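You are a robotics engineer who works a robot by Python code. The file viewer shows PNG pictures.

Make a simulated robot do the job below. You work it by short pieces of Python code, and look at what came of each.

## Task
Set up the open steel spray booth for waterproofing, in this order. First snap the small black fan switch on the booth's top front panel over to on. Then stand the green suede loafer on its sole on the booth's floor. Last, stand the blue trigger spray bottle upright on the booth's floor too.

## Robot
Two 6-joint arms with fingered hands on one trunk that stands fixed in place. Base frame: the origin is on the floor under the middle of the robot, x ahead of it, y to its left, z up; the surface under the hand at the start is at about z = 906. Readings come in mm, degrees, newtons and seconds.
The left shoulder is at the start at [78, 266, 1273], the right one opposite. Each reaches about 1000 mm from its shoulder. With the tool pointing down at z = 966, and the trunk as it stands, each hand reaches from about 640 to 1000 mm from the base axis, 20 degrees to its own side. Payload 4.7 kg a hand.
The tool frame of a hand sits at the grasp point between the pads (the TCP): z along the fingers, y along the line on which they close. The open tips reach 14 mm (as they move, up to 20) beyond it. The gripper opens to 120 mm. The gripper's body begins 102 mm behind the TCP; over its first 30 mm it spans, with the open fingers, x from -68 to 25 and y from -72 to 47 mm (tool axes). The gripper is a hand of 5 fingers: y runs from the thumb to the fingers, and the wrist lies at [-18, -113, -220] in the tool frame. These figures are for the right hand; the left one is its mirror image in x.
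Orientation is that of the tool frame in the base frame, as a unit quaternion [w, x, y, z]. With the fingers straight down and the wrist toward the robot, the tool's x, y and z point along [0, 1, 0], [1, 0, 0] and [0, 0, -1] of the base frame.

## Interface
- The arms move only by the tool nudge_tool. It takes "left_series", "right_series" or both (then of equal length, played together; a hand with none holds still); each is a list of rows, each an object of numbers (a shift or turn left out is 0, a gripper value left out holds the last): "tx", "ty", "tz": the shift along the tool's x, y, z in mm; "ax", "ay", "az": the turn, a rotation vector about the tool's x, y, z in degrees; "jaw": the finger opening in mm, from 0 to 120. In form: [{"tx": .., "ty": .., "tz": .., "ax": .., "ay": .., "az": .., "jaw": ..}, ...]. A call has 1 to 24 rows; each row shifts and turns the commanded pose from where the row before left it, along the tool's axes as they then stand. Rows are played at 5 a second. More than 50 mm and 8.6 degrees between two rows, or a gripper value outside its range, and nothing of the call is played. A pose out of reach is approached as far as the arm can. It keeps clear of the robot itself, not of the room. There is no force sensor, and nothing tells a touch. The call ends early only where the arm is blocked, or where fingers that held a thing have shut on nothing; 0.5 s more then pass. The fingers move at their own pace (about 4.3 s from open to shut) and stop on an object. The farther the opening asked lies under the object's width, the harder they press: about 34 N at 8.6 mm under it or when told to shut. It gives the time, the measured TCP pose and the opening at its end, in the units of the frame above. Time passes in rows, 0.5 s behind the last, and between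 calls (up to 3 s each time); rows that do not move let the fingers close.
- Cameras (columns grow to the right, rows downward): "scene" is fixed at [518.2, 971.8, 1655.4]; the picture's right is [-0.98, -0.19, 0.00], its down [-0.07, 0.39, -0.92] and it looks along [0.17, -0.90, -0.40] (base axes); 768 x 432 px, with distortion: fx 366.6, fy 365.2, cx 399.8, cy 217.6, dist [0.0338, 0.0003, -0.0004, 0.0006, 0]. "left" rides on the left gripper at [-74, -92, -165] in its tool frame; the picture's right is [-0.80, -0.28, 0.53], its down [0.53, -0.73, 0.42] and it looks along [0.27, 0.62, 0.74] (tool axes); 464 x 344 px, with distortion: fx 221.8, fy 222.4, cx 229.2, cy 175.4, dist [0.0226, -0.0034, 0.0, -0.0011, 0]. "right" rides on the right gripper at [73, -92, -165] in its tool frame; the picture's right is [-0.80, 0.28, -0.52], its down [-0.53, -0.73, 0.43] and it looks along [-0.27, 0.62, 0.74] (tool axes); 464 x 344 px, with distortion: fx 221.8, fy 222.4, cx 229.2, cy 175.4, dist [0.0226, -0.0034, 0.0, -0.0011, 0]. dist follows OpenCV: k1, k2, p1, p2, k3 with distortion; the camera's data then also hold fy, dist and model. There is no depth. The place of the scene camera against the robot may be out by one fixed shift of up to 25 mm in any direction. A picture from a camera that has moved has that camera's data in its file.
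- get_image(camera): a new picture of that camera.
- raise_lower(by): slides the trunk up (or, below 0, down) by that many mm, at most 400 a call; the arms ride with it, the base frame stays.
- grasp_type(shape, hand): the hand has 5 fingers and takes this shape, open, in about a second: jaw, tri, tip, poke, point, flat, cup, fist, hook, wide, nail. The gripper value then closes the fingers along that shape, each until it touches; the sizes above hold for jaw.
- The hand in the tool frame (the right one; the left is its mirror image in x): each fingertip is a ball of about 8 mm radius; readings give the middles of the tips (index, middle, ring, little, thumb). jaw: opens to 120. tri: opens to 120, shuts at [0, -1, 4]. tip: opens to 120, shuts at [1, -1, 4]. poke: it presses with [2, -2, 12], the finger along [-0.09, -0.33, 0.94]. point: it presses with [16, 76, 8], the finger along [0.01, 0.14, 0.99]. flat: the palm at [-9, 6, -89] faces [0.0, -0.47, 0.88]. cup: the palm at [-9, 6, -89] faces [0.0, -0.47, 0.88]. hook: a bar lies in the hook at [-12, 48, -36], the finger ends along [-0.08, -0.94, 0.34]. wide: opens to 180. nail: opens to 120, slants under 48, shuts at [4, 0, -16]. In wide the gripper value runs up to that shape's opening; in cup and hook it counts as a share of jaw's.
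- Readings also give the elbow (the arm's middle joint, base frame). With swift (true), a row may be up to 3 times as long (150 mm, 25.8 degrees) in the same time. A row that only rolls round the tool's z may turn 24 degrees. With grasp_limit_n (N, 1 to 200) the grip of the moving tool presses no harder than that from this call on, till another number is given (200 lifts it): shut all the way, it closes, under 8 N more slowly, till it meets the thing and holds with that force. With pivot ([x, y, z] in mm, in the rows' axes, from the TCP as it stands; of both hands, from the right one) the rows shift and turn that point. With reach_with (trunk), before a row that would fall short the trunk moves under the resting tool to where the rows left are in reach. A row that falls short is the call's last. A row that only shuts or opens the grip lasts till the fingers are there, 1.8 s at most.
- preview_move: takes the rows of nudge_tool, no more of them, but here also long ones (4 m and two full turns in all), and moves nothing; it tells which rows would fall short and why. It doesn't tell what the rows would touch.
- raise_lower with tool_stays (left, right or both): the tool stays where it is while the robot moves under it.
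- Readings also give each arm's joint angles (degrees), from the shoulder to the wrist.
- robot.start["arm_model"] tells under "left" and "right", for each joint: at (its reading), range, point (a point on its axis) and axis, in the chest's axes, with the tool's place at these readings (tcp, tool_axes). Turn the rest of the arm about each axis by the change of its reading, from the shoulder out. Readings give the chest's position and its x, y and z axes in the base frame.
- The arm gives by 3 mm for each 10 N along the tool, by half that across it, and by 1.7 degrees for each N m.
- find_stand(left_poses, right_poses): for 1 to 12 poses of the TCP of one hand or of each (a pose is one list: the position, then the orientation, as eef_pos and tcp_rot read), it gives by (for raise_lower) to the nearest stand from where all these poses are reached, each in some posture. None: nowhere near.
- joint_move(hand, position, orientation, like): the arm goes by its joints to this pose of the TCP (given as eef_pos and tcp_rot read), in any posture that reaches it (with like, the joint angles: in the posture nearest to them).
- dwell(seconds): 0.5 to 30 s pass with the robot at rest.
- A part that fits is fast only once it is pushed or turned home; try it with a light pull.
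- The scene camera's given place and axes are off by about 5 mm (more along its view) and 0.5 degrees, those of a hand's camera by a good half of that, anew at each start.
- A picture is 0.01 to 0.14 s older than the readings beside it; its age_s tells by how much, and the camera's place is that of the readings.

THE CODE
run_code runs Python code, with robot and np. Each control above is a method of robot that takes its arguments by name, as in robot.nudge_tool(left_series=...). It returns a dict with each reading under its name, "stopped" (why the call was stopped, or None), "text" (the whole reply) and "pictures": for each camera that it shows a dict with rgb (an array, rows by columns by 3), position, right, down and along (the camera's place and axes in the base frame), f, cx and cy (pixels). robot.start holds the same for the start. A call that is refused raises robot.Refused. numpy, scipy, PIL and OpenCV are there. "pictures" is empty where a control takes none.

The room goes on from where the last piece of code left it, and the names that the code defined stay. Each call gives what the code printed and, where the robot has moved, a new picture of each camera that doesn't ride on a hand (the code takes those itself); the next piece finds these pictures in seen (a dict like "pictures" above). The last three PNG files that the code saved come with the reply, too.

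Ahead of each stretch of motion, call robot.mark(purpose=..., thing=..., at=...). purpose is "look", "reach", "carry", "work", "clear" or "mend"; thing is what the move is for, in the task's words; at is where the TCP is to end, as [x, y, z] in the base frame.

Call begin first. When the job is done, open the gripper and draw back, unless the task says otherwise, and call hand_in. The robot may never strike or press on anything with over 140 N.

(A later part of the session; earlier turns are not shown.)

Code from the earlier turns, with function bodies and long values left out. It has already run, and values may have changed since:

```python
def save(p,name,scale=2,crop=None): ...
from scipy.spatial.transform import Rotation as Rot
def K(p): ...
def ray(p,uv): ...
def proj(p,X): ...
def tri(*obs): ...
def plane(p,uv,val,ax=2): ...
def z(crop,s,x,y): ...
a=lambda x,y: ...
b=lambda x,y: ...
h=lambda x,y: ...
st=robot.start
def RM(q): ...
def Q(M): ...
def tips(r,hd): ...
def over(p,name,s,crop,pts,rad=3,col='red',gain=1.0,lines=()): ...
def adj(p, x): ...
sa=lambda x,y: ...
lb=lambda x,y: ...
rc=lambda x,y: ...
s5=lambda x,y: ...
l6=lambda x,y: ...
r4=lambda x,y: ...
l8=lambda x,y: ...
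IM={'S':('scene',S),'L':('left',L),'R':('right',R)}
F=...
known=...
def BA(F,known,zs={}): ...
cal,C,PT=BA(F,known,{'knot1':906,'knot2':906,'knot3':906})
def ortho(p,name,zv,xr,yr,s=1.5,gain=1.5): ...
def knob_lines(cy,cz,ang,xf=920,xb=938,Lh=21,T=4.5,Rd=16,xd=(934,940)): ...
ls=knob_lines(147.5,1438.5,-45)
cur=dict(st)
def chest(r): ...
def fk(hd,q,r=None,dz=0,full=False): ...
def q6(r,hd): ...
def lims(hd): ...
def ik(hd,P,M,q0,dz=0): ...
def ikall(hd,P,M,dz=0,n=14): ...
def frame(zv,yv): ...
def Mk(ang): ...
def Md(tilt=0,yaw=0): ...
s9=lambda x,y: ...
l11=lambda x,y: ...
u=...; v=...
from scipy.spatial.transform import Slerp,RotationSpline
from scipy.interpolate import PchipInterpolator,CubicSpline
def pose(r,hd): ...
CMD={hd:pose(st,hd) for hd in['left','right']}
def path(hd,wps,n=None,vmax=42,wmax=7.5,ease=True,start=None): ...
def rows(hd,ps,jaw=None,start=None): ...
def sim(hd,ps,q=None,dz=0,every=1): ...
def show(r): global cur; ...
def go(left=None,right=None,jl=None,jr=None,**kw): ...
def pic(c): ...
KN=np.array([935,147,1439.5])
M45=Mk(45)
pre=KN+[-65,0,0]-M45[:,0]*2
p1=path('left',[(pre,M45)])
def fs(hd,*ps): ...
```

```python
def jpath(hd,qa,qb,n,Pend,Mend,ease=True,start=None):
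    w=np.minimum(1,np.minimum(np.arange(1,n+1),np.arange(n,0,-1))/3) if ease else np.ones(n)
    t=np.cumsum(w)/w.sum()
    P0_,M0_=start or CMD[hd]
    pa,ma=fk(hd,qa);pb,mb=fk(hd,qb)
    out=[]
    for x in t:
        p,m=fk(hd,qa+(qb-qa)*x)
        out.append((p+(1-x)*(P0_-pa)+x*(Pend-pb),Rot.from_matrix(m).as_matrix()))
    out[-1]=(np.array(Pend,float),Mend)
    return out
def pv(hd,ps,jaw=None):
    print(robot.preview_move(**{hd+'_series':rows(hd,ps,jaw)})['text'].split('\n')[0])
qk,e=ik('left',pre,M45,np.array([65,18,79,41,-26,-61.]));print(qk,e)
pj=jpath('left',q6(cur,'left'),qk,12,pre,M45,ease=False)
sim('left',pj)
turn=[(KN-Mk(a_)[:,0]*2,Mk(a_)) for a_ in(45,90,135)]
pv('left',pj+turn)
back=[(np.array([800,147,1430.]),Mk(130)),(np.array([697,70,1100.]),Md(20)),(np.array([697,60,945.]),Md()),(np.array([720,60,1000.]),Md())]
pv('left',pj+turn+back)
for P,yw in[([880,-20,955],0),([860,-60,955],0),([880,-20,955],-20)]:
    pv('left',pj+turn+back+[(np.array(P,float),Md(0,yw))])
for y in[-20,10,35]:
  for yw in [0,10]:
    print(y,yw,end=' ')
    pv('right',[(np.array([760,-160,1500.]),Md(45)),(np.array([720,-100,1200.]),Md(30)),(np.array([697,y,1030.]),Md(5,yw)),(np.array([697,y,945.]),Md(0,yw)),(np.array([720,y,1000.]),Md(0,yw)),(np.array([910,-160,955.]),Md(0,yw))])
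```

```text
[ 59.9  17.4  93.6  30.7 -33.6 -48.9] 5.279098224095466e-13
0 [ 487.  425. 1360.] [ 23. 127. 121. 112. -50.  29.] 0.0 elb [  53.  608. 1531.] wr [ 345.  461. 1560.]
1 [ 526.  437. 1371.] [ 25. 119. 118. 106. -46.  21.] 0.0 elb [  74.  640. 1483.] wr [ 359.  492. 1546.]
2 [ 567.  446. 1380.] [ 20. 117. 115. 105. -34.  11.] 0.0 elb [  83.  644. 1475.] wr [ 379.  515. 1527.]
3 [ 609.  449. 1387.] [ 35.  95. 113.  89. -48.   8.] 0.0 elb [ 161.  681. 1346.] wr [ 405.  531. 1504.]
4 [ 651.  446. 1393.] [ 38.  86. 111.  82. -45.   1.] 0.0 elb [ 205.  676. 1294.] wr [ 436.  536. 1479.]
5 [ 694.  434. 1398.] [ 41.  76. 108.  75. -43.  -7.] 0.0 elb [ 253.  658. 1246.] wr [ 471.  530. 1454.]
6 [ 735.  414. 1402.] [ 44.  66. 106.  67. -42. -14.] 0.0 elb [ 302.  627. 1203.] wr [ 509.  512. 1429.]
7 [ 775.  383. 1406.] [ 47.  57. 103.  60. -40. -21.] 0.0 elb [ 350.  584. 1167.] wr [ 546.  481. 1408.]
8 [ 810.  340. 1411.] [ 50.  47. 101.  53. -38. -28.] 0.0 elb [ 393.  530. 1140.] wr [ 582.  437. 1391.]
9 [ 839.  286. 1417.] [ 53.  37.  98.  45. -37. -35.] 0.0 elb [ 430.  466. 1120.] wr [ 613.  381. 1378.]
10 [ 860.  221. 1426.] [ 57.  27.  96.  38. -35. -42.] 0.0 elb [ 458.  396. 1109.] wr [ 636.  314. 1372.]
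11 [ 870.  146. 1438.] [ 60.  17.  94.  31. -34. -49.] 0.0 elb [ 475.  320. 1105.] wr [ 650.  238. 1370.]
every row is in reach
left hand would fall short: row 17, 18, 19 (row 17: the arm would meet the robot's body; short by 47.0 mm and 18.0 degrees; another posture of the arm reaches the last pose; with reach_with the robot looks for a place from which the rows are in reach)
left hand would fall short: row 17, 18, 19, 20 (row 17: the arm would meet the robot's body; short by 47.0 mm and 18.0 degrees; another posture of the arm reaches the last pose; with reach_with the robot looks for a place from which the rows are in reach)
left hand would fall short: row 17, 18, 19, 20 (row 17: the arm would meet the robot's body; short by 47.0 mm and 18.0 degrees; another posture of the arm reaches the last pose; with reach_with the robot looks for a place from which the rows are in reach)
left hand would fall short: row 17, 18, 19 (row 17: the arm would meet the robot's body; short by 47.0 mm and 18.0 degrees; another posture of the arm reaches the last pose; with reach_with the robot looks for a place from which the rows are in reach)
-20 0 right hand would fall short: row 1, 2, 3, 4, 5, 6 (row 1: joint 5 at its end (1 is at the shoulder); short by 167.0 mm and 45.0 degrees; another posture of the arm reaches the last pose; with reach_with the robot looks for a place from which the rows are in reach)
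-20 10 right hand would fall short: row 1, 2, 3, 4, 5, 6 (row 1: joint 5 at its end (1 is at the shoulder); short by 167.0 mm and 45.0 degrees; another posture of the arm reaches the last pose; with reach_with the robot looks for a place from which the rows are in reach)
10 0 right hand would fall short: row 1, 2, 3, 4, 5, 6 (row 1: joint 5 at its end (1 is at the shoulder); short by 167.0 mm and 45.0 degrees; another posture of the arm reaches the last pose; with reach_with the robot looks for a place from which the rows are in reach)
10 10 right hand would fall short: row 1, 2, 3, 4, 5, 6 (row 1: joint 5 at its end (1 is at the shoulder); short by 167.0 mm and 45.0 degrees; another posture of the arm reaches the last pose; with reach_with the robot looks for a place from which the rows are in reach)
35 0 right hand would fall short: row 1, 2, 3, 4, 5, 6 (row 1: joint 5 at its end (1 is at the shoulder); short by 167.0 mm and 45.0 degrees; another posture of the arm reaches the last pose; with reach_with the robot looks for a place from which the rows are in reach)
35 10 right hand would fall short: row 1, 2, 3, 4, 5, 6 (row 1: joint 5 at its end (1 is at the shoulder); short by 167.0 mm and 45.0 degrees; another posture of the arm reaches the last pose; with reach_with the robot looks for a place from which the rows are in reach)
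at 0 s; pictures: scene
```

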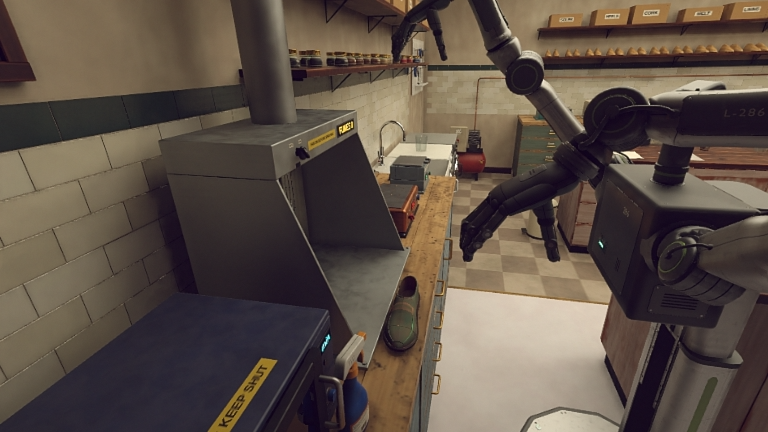

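```python
def pvt(hd,ps): return robot.preview_move(**{hd+'_series':rows(hd,ps)})['text'].split('\n')[0][:150]
base=pj+[(np.array([760,200,1150.]),Md(25))]
q0=np.array([45,0,90,0,-95,0.])
for t in[0,8,15]:
    for y in[50,65,80,95,110]:
        P=np.array([697,y,935.]);q,e=ik('left',P,Md(t),q0)
        print(t,y,q.round(),pvt('left',base+[(np.array([697,200,960.]),Md(t)),(P,Md(t))]))
for t in[0,10]:
    for P,yw in[([880,-50,945],0),([880,-100,945],0),([920,-30,945],0),([950,0,945],0),([980,50,945],0),([900,-40,945],-20)]:
        P=np.array(P,float);q,e=ik('left',P,Md(t,yw),q0);q2,e2=ik('left',P,Md(t,yw),q0,-100)
        print(t,P,yw,q.round(),round(e),q2.round(),round(e2),pvt('left',base+[(P,Md(t,yw))]))
```

```text
0 50 [ 38. -15.  97. -19. -97.   8.] left hand would fall short: row 15 (row 15: the arm would meet the robot's body; short by 30.0 mm and 0.0 degrees; the last pose is in reach with the 
0 65 [ 37. -14.  99. -17. -97.   8.] left hand would fall short: row 15 (row 15: the arm would meet the robot's body; short by 14.0 mm and 0.0 degrees; the last pose is in reach with the 
0 80 [ 37. -12. 100. -16. -98.   8.] every row is in reach
0 95 [ 37. -10. 101. -14. -99.   8.] every row is in reach
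0 110 [ 36.  -8. 101. -12. -99.   8.] every row is in reach
8 50 [ 33. -19. 102. -23. -88.   5.] left hand would fall short: row 15 (row 15: the arm would meet the robot's body; short by 59.0 mm and 0.0 degrees; the last pose is in reach with the 
8 65 [ 32. -17. 103. -21. -89.   5.] left hand would fall short: row 15 (row 15: the arm would meet the robot's body; short by 44.0 mm and 0.0 degrees; the last pose is in reach with the 
8 80 [ 32. -15. 104. -19. -90.   5.] left hand would fall short: row 15 (row 15: the arm would meet the robot's body; short by 30.0 mm and 0.0 degrees; the last pose is in reach with the 
8 95 [ 32. -13. 105. -17. -90.   5.] left hand would fall short: row 15 (row 15: the arm would meet the robot's body; short by 16.0 mm and 0.0 degrees; the last pose is in reach with the 
8 110 [ 32. -11. 106. -15. -91.   5.] every row is in reach
15 50 [ 28. -22. 105. -25. -79.   2.] left hand would fall short: row 15 (row 15: the arm would meet the robot's body; short by 82.0 mm and 0.0 degrees; the last pose is in reach with the 
15 65 [ 28. -20. 106. -23. -80.   2.] left hand would fall short: row 15 (row 15: the arm would meet the robot's body; short by 68.0 mm and 0.0 degrees; the last pose is in reach with the 
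15 80 [ 28. -18. 107. -21. -81.   2.] left hand would fall short: row 15 (row 15: the arm would meet the robot's body; short by 53.0 mm and 0.0 degrees; the last pose is in reach with the 
15 95 [ 27. -16. 108. -19. -82.   2.] left hand would fall short: row 15 (row 15: the arm would meet the robot's body; short by 38.0 mm and 0.0 degrees; the last pose is in reach with the 
15 110 [ 27. -13. 109. -17. -83.   2.] left hand would fall short: row 15 (row 15: the arm would meet the robot's body; short by 24.0 mm and 0.0 degrees; the last pose is in reach with the 
0 [880. -50. 945.] 0 [ 74.  -9.  28.  -8. -63.  29.] 0 [ 78.  -7.  36.  -5. -75.  27.] 0 every row is in reach
0 [ 880. -100.  945.] 0 [ 83. -11.  10.  -9. -53.  36.] 9 [ 92.  -9.  10.  -3. -61.  33.] 1 left hand would fall short: row 14 (row 14: the arm is stretched; short by 11.0 mm and 1.0 degrees; the last pose is in reach with the trunk moved by 
0 [920. -30. 945.] 0 [ 82.  -6.  10.  -4. -50.  29.] 16 [ 90.  -3.  10.   0. -58.  26.] 7 left hand would fall short: row 14 (row 14: the arm is stretched; short by 16.0 mm and 1.0 degrees; no clear posture reaches the last pose from here; 
0 [950.   0. 945.] 0 [ 81.  -3.  10.  -2. -48.  26.] 31 [ 89.  -1.  10.   2. -56.  24.] 22 left hand would fall short: row 14 (row 14: the arm is stretched; short by 33.0 mm and 2.0 degrees; no clear posture reaches the last pose from here; 
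0 [980.  50. 945.] 0 [ 80.   1.  10.   1. -46.  21.] 44 [ 87.   3.  10.   5. -54.  19.] 35 left hand would fall short: row 14 (row 14: the arm is stretched; short by 45.0 mm and 3.0 degrees; no clear posture reaches the last pose from here; 
0 [900. -40. 945.] -20 [ 82.  -4.  10.  13. -49.   1.] 3 [ 82.  -2.  25.  12. -65.   3.] 0 every row is in reach
10 [880. -50. 945.] 0 [ 63. -11.  46. -18. -63.  29.] 0 [ 69. -10.  53. -14. -74.  26.] 0 every row is in reach
10 [ 880. -100.  945.] 0 [ 70. -14.  34. -21. -58.  36.] 0 [ 74. -13.  42. -16. -70.  32.] 0 every row is in reach
10 [920. -30. 945.] 0 [ 72.  -8.  29. -14. -53.  31.] 0 [ 75.  -6.  38. -10. -65.  27.] 0 every row is in reach
10 [950.   0. 945.] 0 [ 80.  -4.  10. -10. -41.  32.] 6 [ 81.  -2.  24.  -6. -57.  26.] 0 left hand would fall short: row 14 (row 14: the arm is stretched; short by 5.0 mm and 0.0 degrees; the last pose is in reach with the trunk moved by -
10 [980.  50. 945.] 0 [ 79.  -0.  10.  -6. -38.  26.] 19 [ 86.   2.  10.  -1. -46.  23.] 7 left hand would fall short: row 14 (row 14: the arm is stretched; short by 19.0 mm and 1.0 degrees; no clear posture reaches the last pose from here; 
10 [900. -40. 945.] -20 [ 65.  -5.  41.   5. -55.   2.] 0 [ 70.  -4.  48.   7. -67.   4.] 0 every row is in reach
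at 0 s; pictures: scene
```

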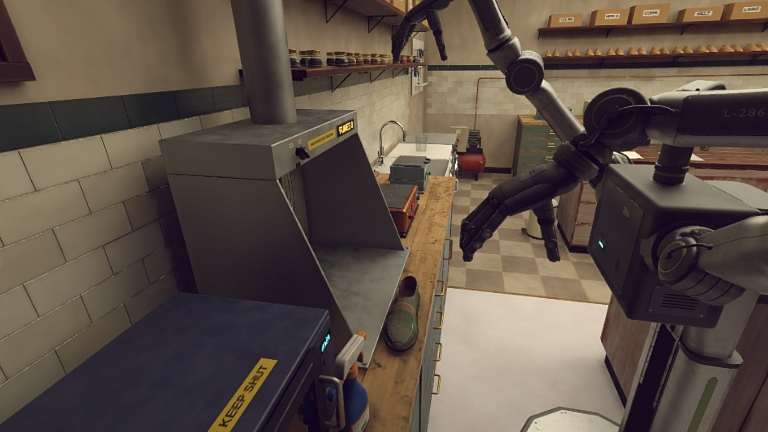

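```python
pre=KN+[-80,0,0]-M45[:,0]*2
qk,e=ik('left',pre,M45,np.array([65,18,79,41,-26,-61.]));print(qk)
robot.mark(purpose='reach',thing='small black fan switch',at=[float(x) for x in KN])
r=robot.joint_move(hand='left',position=[float(x) for x in pre],orientation=Q(M45),like=[float(x) for x in np.insert(qk,2,0)])
CMD['left']=(pre,M45);show(r);print(r['text'])
r1=r
L1,R1,S1=pic('left'),pic('right'),pic('scene')
ls=knob_lines(147,1439.5,-45,xf=922,xb=941,Lh=19,T=3,xd=(931,939))
over(L1,'a.png',2,(0,0,464,344),tips(cur,'left'),gain=1.5,lines=ls)
u,v=proj(L1,KN)[0];u=int(u);v=int(v);print(u,v)
over(L1,'b.png',11,(u-40,v-40,u+40,v+40),[],gain=2.2)
over(R1,'c.png',2,(0,0,464,344),tips(cur,'left'),gain=1.5)
```

```text
[ 59.   17.4  96.9  29.  -35.7 -46.8]
Traceback (most recent call last):
  File "code16", line 5, in <module>
    r=robot.joint_move(hand='left',position=[float(x) for x in pre],orientation=Q(M45),like=[float(x) for x in np.insert(qk,2,0)])
Refused: it found no way there; nothing moved
at 0 s; pictures: scene
```

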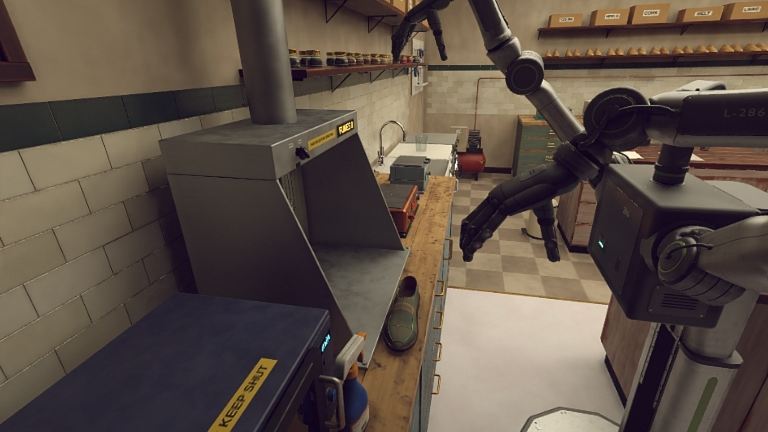

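```python
pre=KN+[-70,0,0]-M45[:,0]*2
qk,e=ik('left',pre,M45,np.array([65,18,79,41,-26,-61.]))
dense=jpath('left',q6(cur,'left'),qk,40,pre,M45,ease=False)
for n in[18,20,22,24]:
    p1=path('left',dense,n=n)
    rr=rows('left',p1)
    print(n,max(np.linalg.norm([r['tx'],r['ty'],r['tz']]) for r in rr),max(np.linalg.norm([r['ax'],r['ay'],r['az']]) for r in rr),pvt('left',p1))
p1=path('left',dense,n=20);sim('left',p1)
```

```text
18 45.03222741548546 8.043654766336008 every row is in reach
20 40.03319130421656 7.150106432774271 every row is in reach
22 36.033853568554115 6.435855576378327 every row is in reach
24 32.75998884309944 5.85071046967802 every row is in reach
0 [ 457.  412. 1350.] [ 20. 135. 123. 117. -51.  35.] 0.0 elb [  40.  571. 1572.] wr [ 338.  433. 1567.]
1 [ 470.  418. 1355.] [ 21. 131. 122. 115. -51.  32.] 0.0 elb [  45.  589. 1553.] wr [ 340.  446. 1564.]
2 [ 492.  426. 1361.] [ 23. 126. 121. 111. -49.  28.] 0.0 elb [  56.  613. 1524.] wr [ 346.  465. 1558.]
3 [ 515.  434. 1367.] [ 24. 121. 119. 107. -48.  24.] 0.0 elb [  68.  633. 1495.] wr [ 355.  483. 1550.]
4 [ 540.  440. 1372.] [ 24. 117. 117. 104. -44.  19.] 0.0 elb [  80.  646. 1472.] wr [ 365.  500. 1539.]
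5 [ 566.  445. 1377.] [ 20. 117. 116. 105. -34.  12.] 0.0 elb [  83.  644. 1475.] wr [ 379.  514. 1526.]
6 [ 594.  447. 1382.] [ 12. 122. 113. 113. -19.  -0.] 0.0 elb [  84.  627. 1503.] wr [ 396.  525. 1511.]
7 [ 623.  447. 1387.] [  2. 128. 111. 164.  -5. -54.] 0.8 elb [  98.  604. 1535.] wr [ 415.  532. 1493.]
8 [ 655.  443. 1391.] [ -8. 135. 108.  87.  16.  23.] 0.0 elb [ 128.  570. 1568.] wr [ 440.  534. 1474.]
9 [ 689.  433. 1395.] [-18. 143. 105. 102.  31.   9.] 0.0 elb [ 170.  533. 1591.] wr [ 468.  528. 1454.]
10 [ 725.  416. 1398.] [-24. 147. 104. 109.  43.   2.] 15.4 elb [ 203.  510. 1596.] wr [ 486.  523. 1433.]
11 [ 757.  393. 1402.] [-26. 147. 105. 111.  50.  -5.] 53.9 elb [ 208.  511. 1593.] wr [ 486.  524. 1419.]
12 [ 786.  365. 1405.] [-26. 147. 106. 112.  53. -10.] 93.1 elb [ 209.  511. 1592.] wr [ 483.  520. 1413.]
13 [ 810.  333. 1409.] [-25. 147. 108. 113.  56. -14.] 131.4 elb [ 206.  511. 1594.] wr [ 478.  513. 1411.]
14 [ 829.  299. 1414.] [-24. 147. 110. 114.  57. -18.] 167.8 elb [ 202.  510. 1597.] wr [ 472.  504. 1412.]
15 [ 844.  262. 1419.] [-22. 147. 112. 114.  58. -22.] 202.1 elb [ 196.  509. 1600.] wr [ 465.  494. 1414.]
16 [ 855.  224. 1425.] [-21. 147. 114. 114.  59. -25.] 234.2 elb [ 189.  508. 1603.] wr [ 458.  484. 1417.]
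17 [ 862.  185. 1431.] [-19. 147. 116. 114.  59. -29.] 264.3 elb [ 182.  507. 1607.] wr [ 449.  473. 1421.]
18 [ 864.  159. 1436.] [-18. 147. 117. 113.  59. -31.] 283.2 elb [ 177.  506. 1609.] wr [ 444.  466. 1423.]
19 [ 865.  146. 1438.] [-17. 147. 118. 113.  59. -32.] 292.4 elb [ 174.  506. 1610.] wr [ 441.  462. 1425.]
at 0 s; pictures: scene
```

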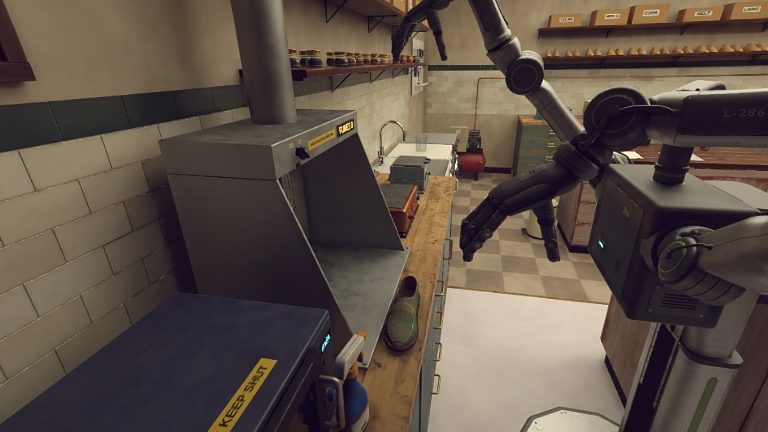

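```python
p1=path('left',dense,n=18)
t_=pvt('left',p1+turn+[(np.array([800,147,1430.]),Mk(130)),(np.array([720,200,1100.]),Md(20))]);print(t_)
assert t_.startswith('every')
robot.mark(purpose='reach',thing='small black fan switch',at=[float(x) for x in KN])
r=go(left=p1,jl=56);r1=r
L1,R1,S1=pic('left'),pic('right'),pic('scene')
ls=knob_lines(147,1439.5,-45,xf=922,xb=941,Lh=19,T=3,xd=(931,939))
over(L1,'a.png',2,(0,0,464,344),tips(cur,'left'),gain=1.5,lines=ls)
u,v=proj(L1,KN)[0];u=int(u);v=int(v);print(u,v)
over(L1,'b.png',11,(u-40,v-40,u+40,v+40),[],gain=2.2)
over(R1,'c.png',2,(0,0,464,344),tips(cur,'left'),gain=1.5)
```

```text
every row is in reach
t 5.2 stopped None chest [6.2, 0.6, 1270.8]
left [ 862.8  145.7 1438.9] err [-2.2  0.1  0.8] [0.3 0.1 0.1] gap 55.8 [59.7, 17.6, 0.0, 96.6, 29.0, -35.9, -46.8] [[-6.9, 37.1, 4.8], [12.9, 35.5, 3.8], [33.3, 37.6, 0.2], [51.2, 39.0, -15.5], [0.2, -36.5, 4.2]]
right [ 692.  -162.7 1656.3] err [ 0.  -1.8 -0.1] [0. 0. 0.] gap 119.8 [130.8, 24.8, 0.0, 20.4, 14.4, -113.9, 8.7] [[7.3, 67.2, 4.2], [-13.0, 67.5, 4.8], [-33.0, 69.4, 0.3], [-51.4, 67.4, -21.9], [0.0, -69.0, 3.0]]
263 242
at 5 s; pictures: scene, a.png, b.png, c.png
```

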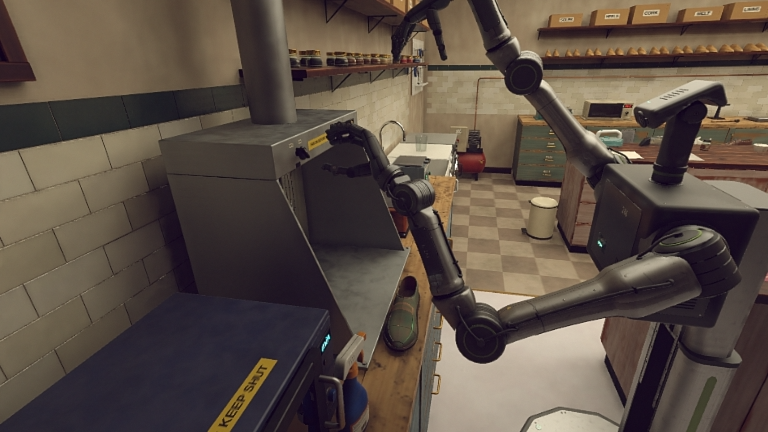

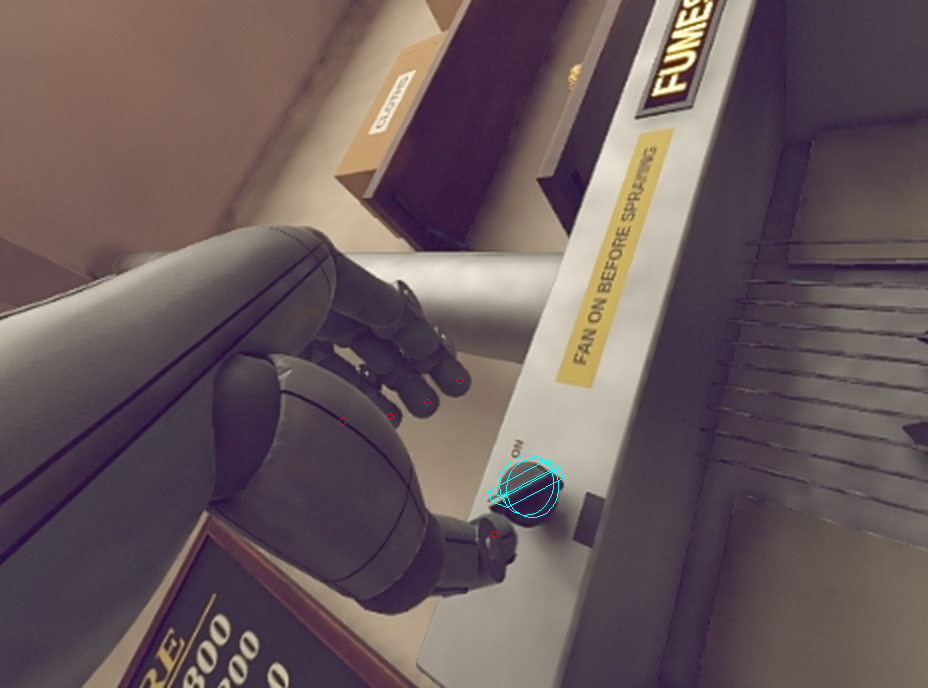

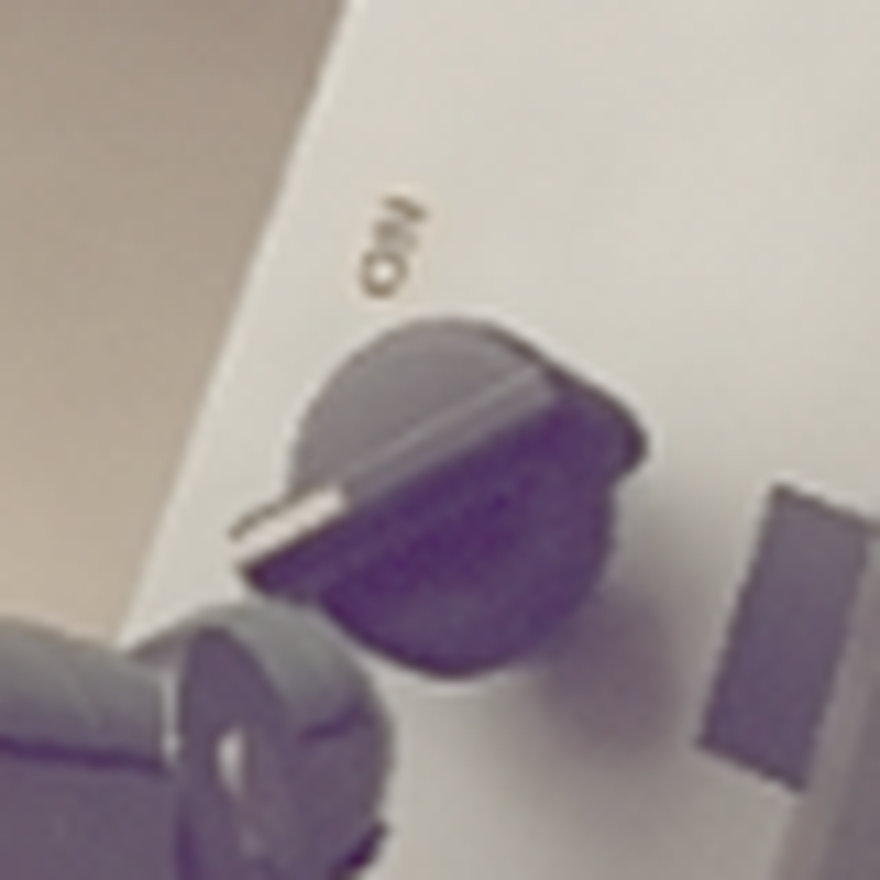

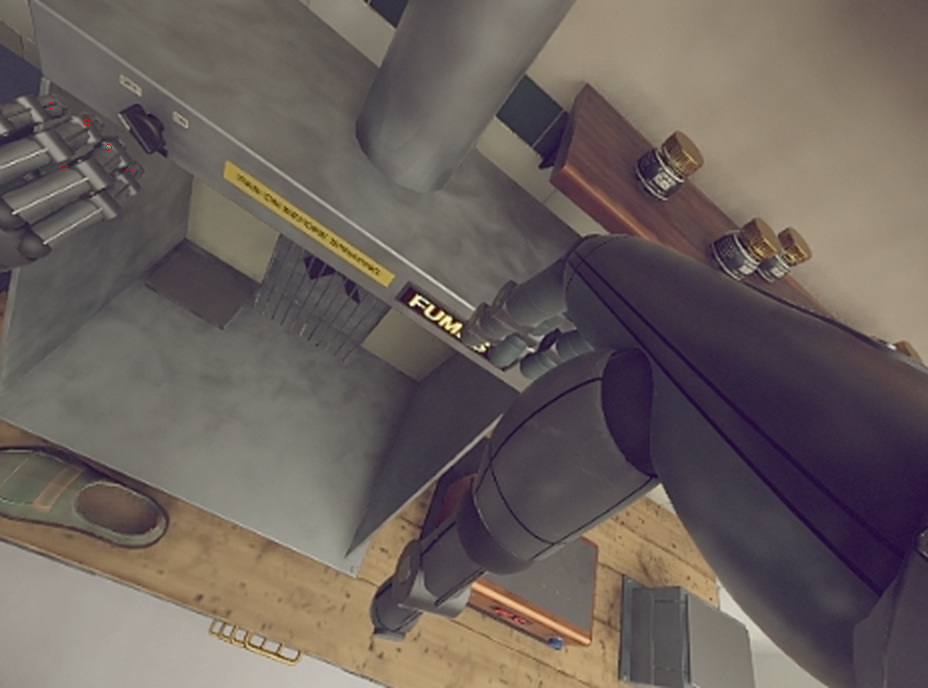

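```python
over(S1,'a.png',9,(285,110,405,200),tips(cur,'left'),gain=2.2)
over(R1,'b.png',10,(0,25,110,115),tips(cur,'left'),gain=2.0)
over(L1,'c.png',4,(190,50,350,300),tips(cur,'left'),gain=1.3)
print(tips(cur,'left'))
```

```text
[[ 867.7  114.5 1460.1]
 [ 866.7  129.6 1473. ]
 [ 863.1  142.4 1489. ]
 [ 847.3  154.  1502.7]
 [ 866.9  171.8 1413.4]]
at 5 s; pictures: a.png, b.png, c.png
```

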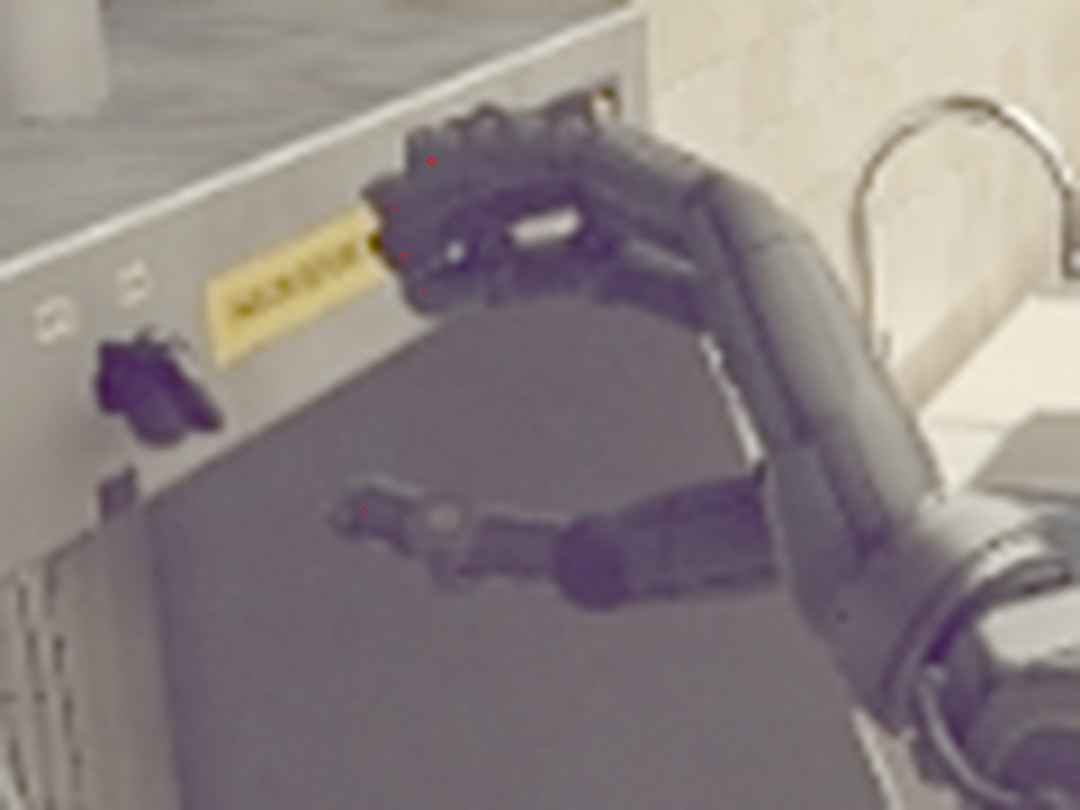

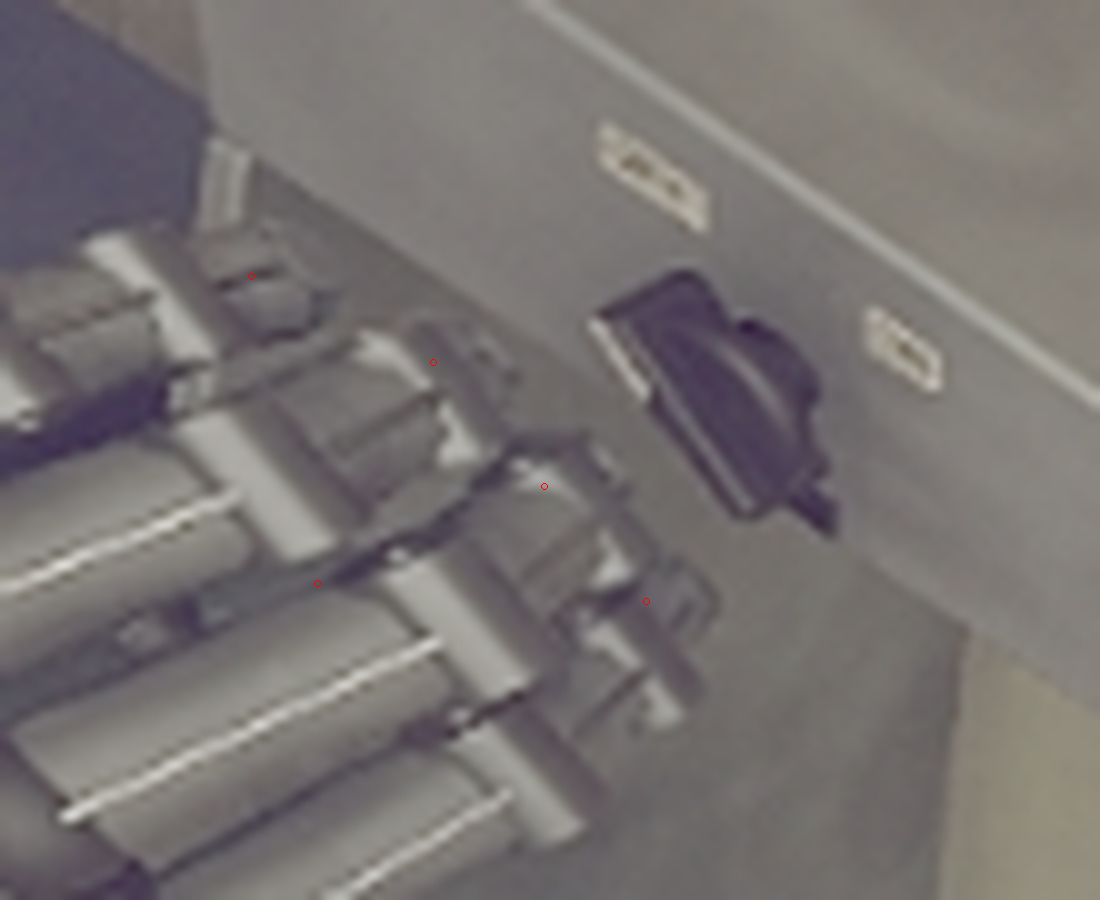

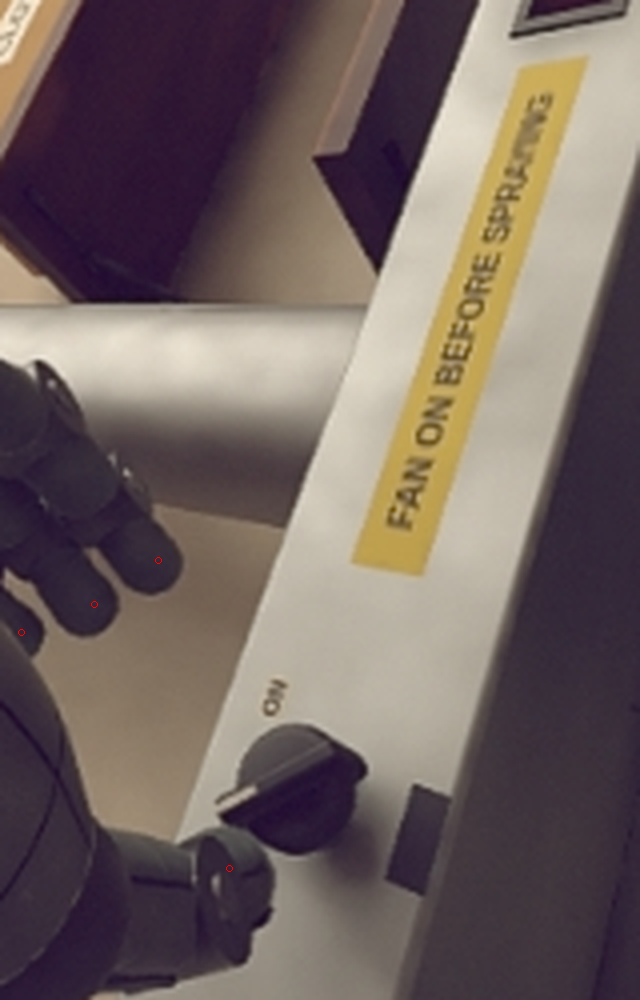

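```python
IM.update({'L1':('left',L1['raw']),'R1':('right',R1['raw']),'S1':('scene',S1['raw'])})
l4=lambda x,y:z((190,50),4,x,y); lk=lambda x,y:z((223,202),11,x,y); r10=lambda x,y:z((0,25),10,x,y); s19=lambda x,y:z((285,110),9,x,y)
F['ON']+=[('L1',lk(393,248)),('R1',r10(903,350))]
F['lab_tl']+=[('L1',l4(351,563))];F['lab_bl']+=[('L1',l4(423,577))];F['lab_tr']+=[('L1',l4(520,68))];F['lab_br']+=[('L1',l4(588,55))]
F['ptr0']+=[('L1',lk(230,560)),('R1',r10(593,320))]
F['ptr1']=[('L1',lk(343,497)),('R1',r10(647,397)),('S',z((285,135),24,530,405))]
F['tl']=[('S',a(78,312)),('L1',h(417,663))]
T1=tips(r1,'left')
known+=[('L1',l4(151,561),T1[0]),('L1',l4(84,604),T1[1]),('S1',s19(365,512),T1[4]),('S1',s19(430,290),T1[0]),('R1',r10(262,280),T1[3])]
cal,C,PT=BA(F,known,{'knot1':906,'knot2':906,'knot3':906})
```

```text
cost 16.74625854922927
[[-9.71, 14.92, -2.14, 0.45, -0.21, 0.13], [1.98, -0.62, 7.11, -0.16, 0.03, -0.05], [0.63, -0.26, -5.47, -0.2, -0.14, 0.06]]
OFF [ 949.1  173.  1461.3] [[0.0, 0.0], [0.0, -0.0]]
ON [ 948.8  127.  1461.8] [[-0.1, 0.1], [-0.4, -0.0], [-0.0, -0.1], [0.3, 0.0]]
ptr0 [ 920.5  163.5 1451.8] [[-0.0, 0.7], [-0.6, -0.5], [-0.0, -0.1], [0.5, 0.2]]
lab_tl [ 948.9   79.6 1452.5] [[0.1, 0.3], [0.1, -0.1], [-0.1, -0.0]]
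lab_bl [ 947.3   79.7 1427.9] [[0.1, -0.1], [-0.2, -0.5], [0.2, -0.2]]
lab_tr [ 948.3 -119.3 1453. ] [[0.1, -0.0], [0.1, 0.1], [-0.0, 0.1]]
lab_br [ 947.9 -119.7 1429.6] [[0.0, -0.8], [-0.1, 0.1], [0.1, 0.1]]
pan_bl [ 951.   256.4 1400.5] [[0.0, 0.0], [0.0, -0.0]]
FL [750.3 287.5 916.1] [[0.1, 0.1], [-0.0, -0.1]]
FR [ 750.8 -383.3  920. ] [[-0.2, -0.0], [-0.0, 0.1]]
knot1 [725.5 265.5 905.8] [[0.0, -0.0], [-0.0, 0.0]]
knot2 [626.9 188.3 905.2] [[0.3, 0.1], [-0.1, -0.2]]
knot3 [648.   52.1 906.7] [[-0.1, 0.2], [0.1, -0.1], [-0.1, -0.1]]
strap1 [661.5 105.8 954.9] [[-0.1, -0.0], [0.0, 0.2]]
strap2 [662.1  85.2 958.8] [[-0.1, -0.1], [0.0, 0.2]]
seam [655.8 155.4 941.4] [[-0.2, -0.2], [0.1, 0.2]]
headc [ 716.1  412.5 1124.7] [[-0.4, -0.4], [0.1, 2.0]]
ptr1 [ 919.7  154.3 1442.4] [[-0.3, 0.1], [0.2, 0.3], [-0.2, 0.2]]
tl [ 950.4  257.1 1477.6] [[0.1, -0.2], [0.1, 0.1]]
S [ 0.2 -0.2]
S [0.2 0.1]
S [-0.1 -0.3]
S [ 0.2 -0.9]
L [-0.3 -1.3]
L [ 0.5 -1.3]
S [0.2 0.5]
L1 [1.1 0.5]
L1 [1.6 0.9]
S1 [ 0.2 -0.3]
S1 [-0.3  0.2]
R1 [0.6 0.5]
at 5 s; pictures: none, as the robot has not moved
```

```python
ls=knob_lines(149.7,1438.7,-45,xf=921.5,xb=942,Lh=19.5,T=2.5,Rd=17.3,xd=(929,939))
over(C['S1'],'a.png',24,(285,135,320,170),[],gain=2.2,lines=ls)
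over(C['R1'],'b.png',20,(52,42,97,87),[],gain=2.2,lines=ls)
over(C['L1'],'c.png',18,(238,222,288,272),[],gain=2.2,lines=ls)
```

```text
at 5 s; pictures: a.png, b.png, c.png
```

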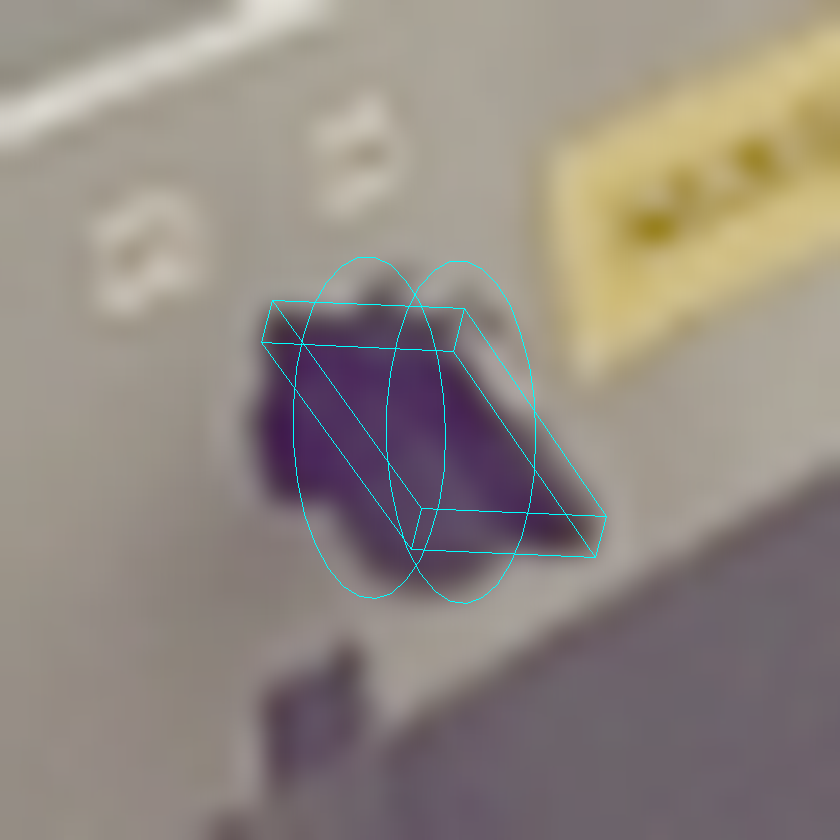

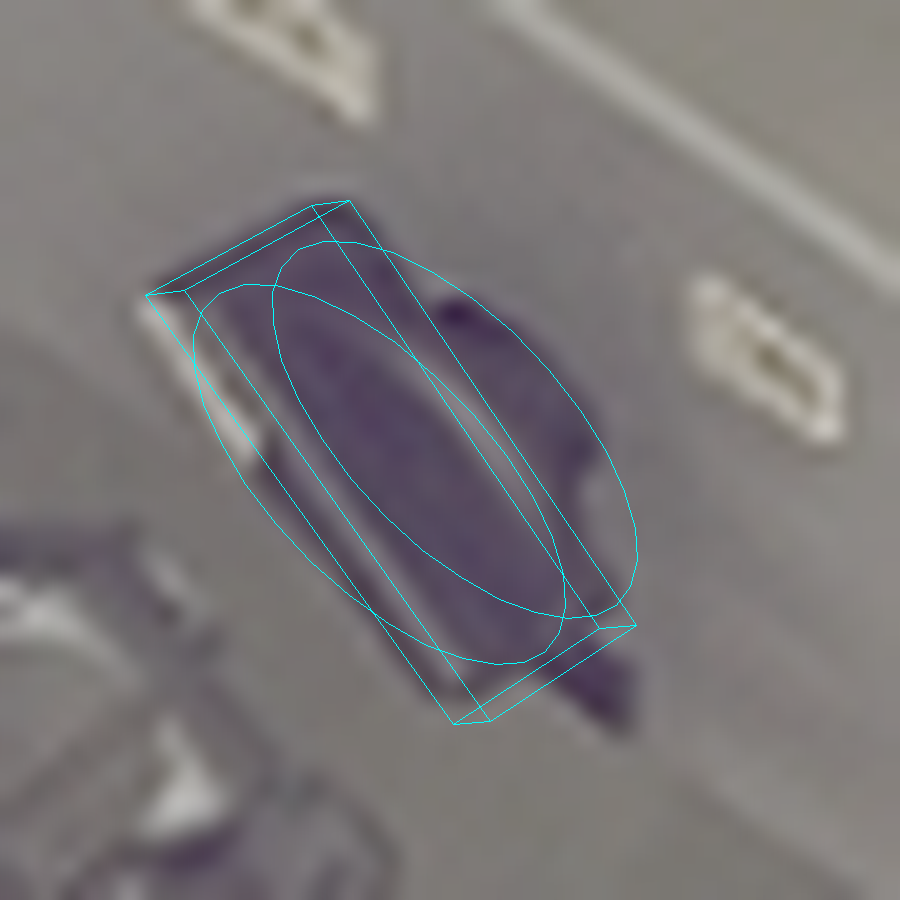

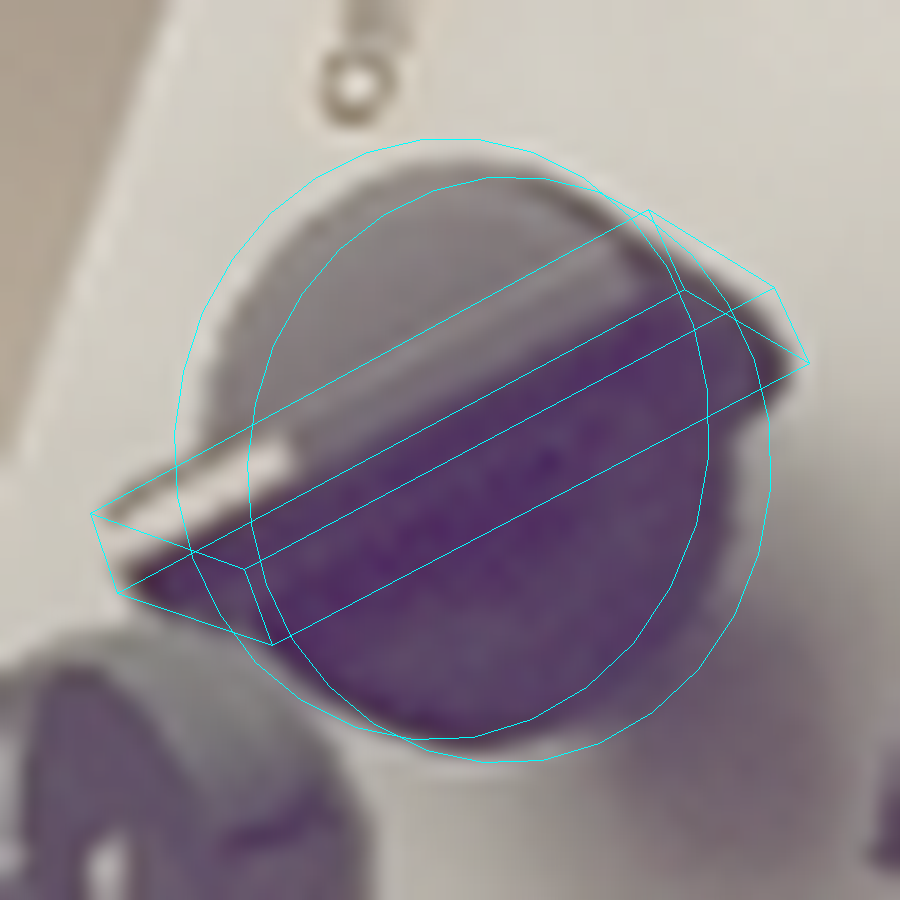

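```python
KN=np.array([929.5,149.7,1438.7]);OFFS=np.array([2.5,0.7,0])
err=pose(cur,'left')[0]-CMD['left'][0]
g=KN-M45@OFFS-err*0.8
robot.mark(purpose='reach',thing='small black fan switch',at=[float(x) for x in g])
p=path('left',[(g+[-25,0,0],M45),(g,M45)],vmax=18)
r=go(left=p,jl=48)
L2,R2,S2=pic('left'),pic('right'),pic('scene')
print(tips(cur,'left'))
over(S2,'a.png',12,(275,115,355,185),tips(cur,'left'),gain=2.2)
over(L2,'b.png',7,(170,160,300,290),tips(cur,'left'),gain=2.0)
```

```text
t 6.9 stopped None chest [6.6, 0.6, 1270.8]
left [ 930.   146.9 1437.3] err [-1.3 -1.4  1.5] [0.3 0.1 0.1] gap 48.4 [64.3, 17.6, 0.0, 80.9, 39.3, -26.8, -58.8] [[-6.6, 32.1, 5.3], [12.8, 32.7, 4.1], [33.2, 33.1, 0.0], [50.1, 34.9, -15.0], [0.4, -33.2, 3.1]]
right [ 692.2 -162.7 1656.3] err [ 0.2 -1.8 -0.1] [0. 0. 0.] gap 119.8 [130.8, 24.8, 0.0, 20.5, 14.4, -114.0, 8.7] [[7.3, 67.2, 4.2], [-13.0, 67.5, 4.8], [-33.0, 69.4, 0.3], [-51.4, 67.4, -21.9], [0.0, -69.0, 3.0]]
[[ 935.4  119.5 1455.2]
 [ 934.2  132.7 1469.4]
 [ 930.1  146.7 1484.2]
 [ 915.   157.3 1497.5]
 [ 933.   170.8 1414.2]]
at 7 s; pictures: scene, a.png, b.png
```

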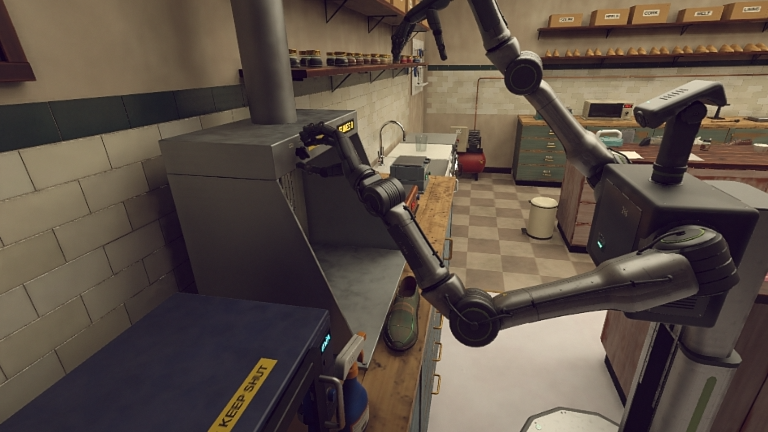

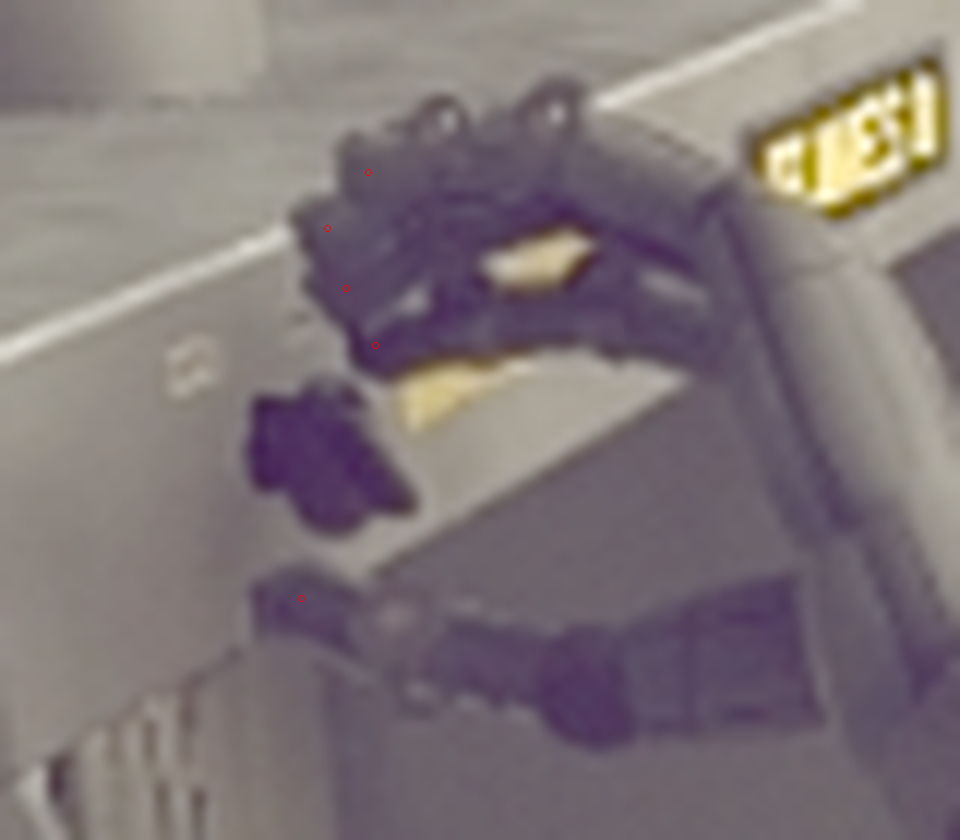

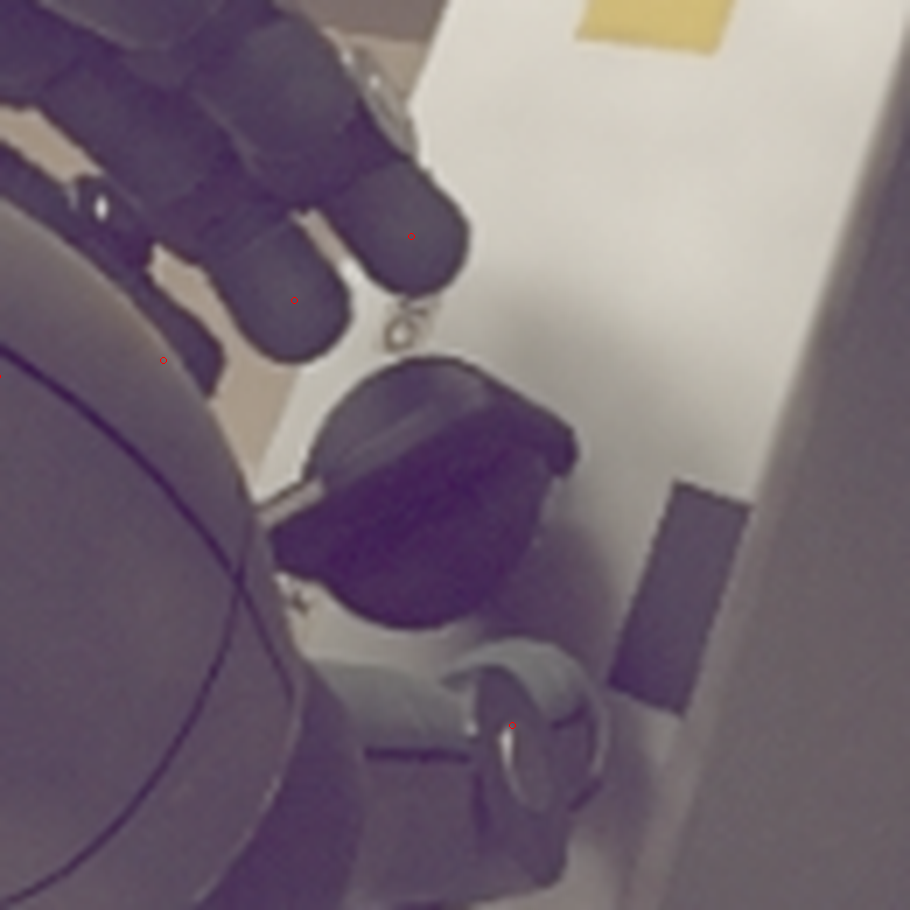

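```python
robot.mark(purpose='work',thing='small black fan switch',at=[float(x) for x in CMD['left'][0]])
r=go(left=[CMD['left']],jl=0,grasp_limit_n=25)
L3,S3=pic('left'),pic('scene')
print(tips(cur,'left'))
over(S3,'a.png',12,(275,115,355,185),tips(cur,'left'),gain=2.2)
over(L3,'b.png',7,(170,160,300,290),tips(cur,'left'),gain=2.0)
```

```text
t 9.0 stopped None chest [6.4, 0.9, 1270.8]
left [ 928.4  148.1 1435.9] err [-2.9 -0.2  0.1] [0.3 0.1 0.1] gap 24.7 [64.2, 17.7, 0.0, 81.1, 39.2, -26.9, -58.7] [[-6.8, 20.3, 4.4], [13.0, 21.0, 3.8], [33.6, 16.8, 0.0], [50.6, 20.2, -14.7], [0.4, -21.9, 3.2]]
right [ 692.  -162.2 1656.5] err [ 0.  -1.3  0.1] [0. 0. 0.] gap 119.8 [130.8, 24.8, 0.0, 20.4, 14.4, -114.0, 8.7] [[7.3, 67.2, 4.2], [-13.0, 67.5, 4.8], [-33.0, 69.4, 0.3], [-51.4, 67.4, -21.9], [0.0, -69.0, 3.0]]
[[ 932.9  128.9 1445.4]
 [ 932.3  142.3 1459.9]
 [ 928.5  159.8 1471.6]
 [ 913.8  169.3 1486.1]
 [ 931.5  163.9 1420.8]]
at 9 s; pictures: scene, a.png, b.png
```

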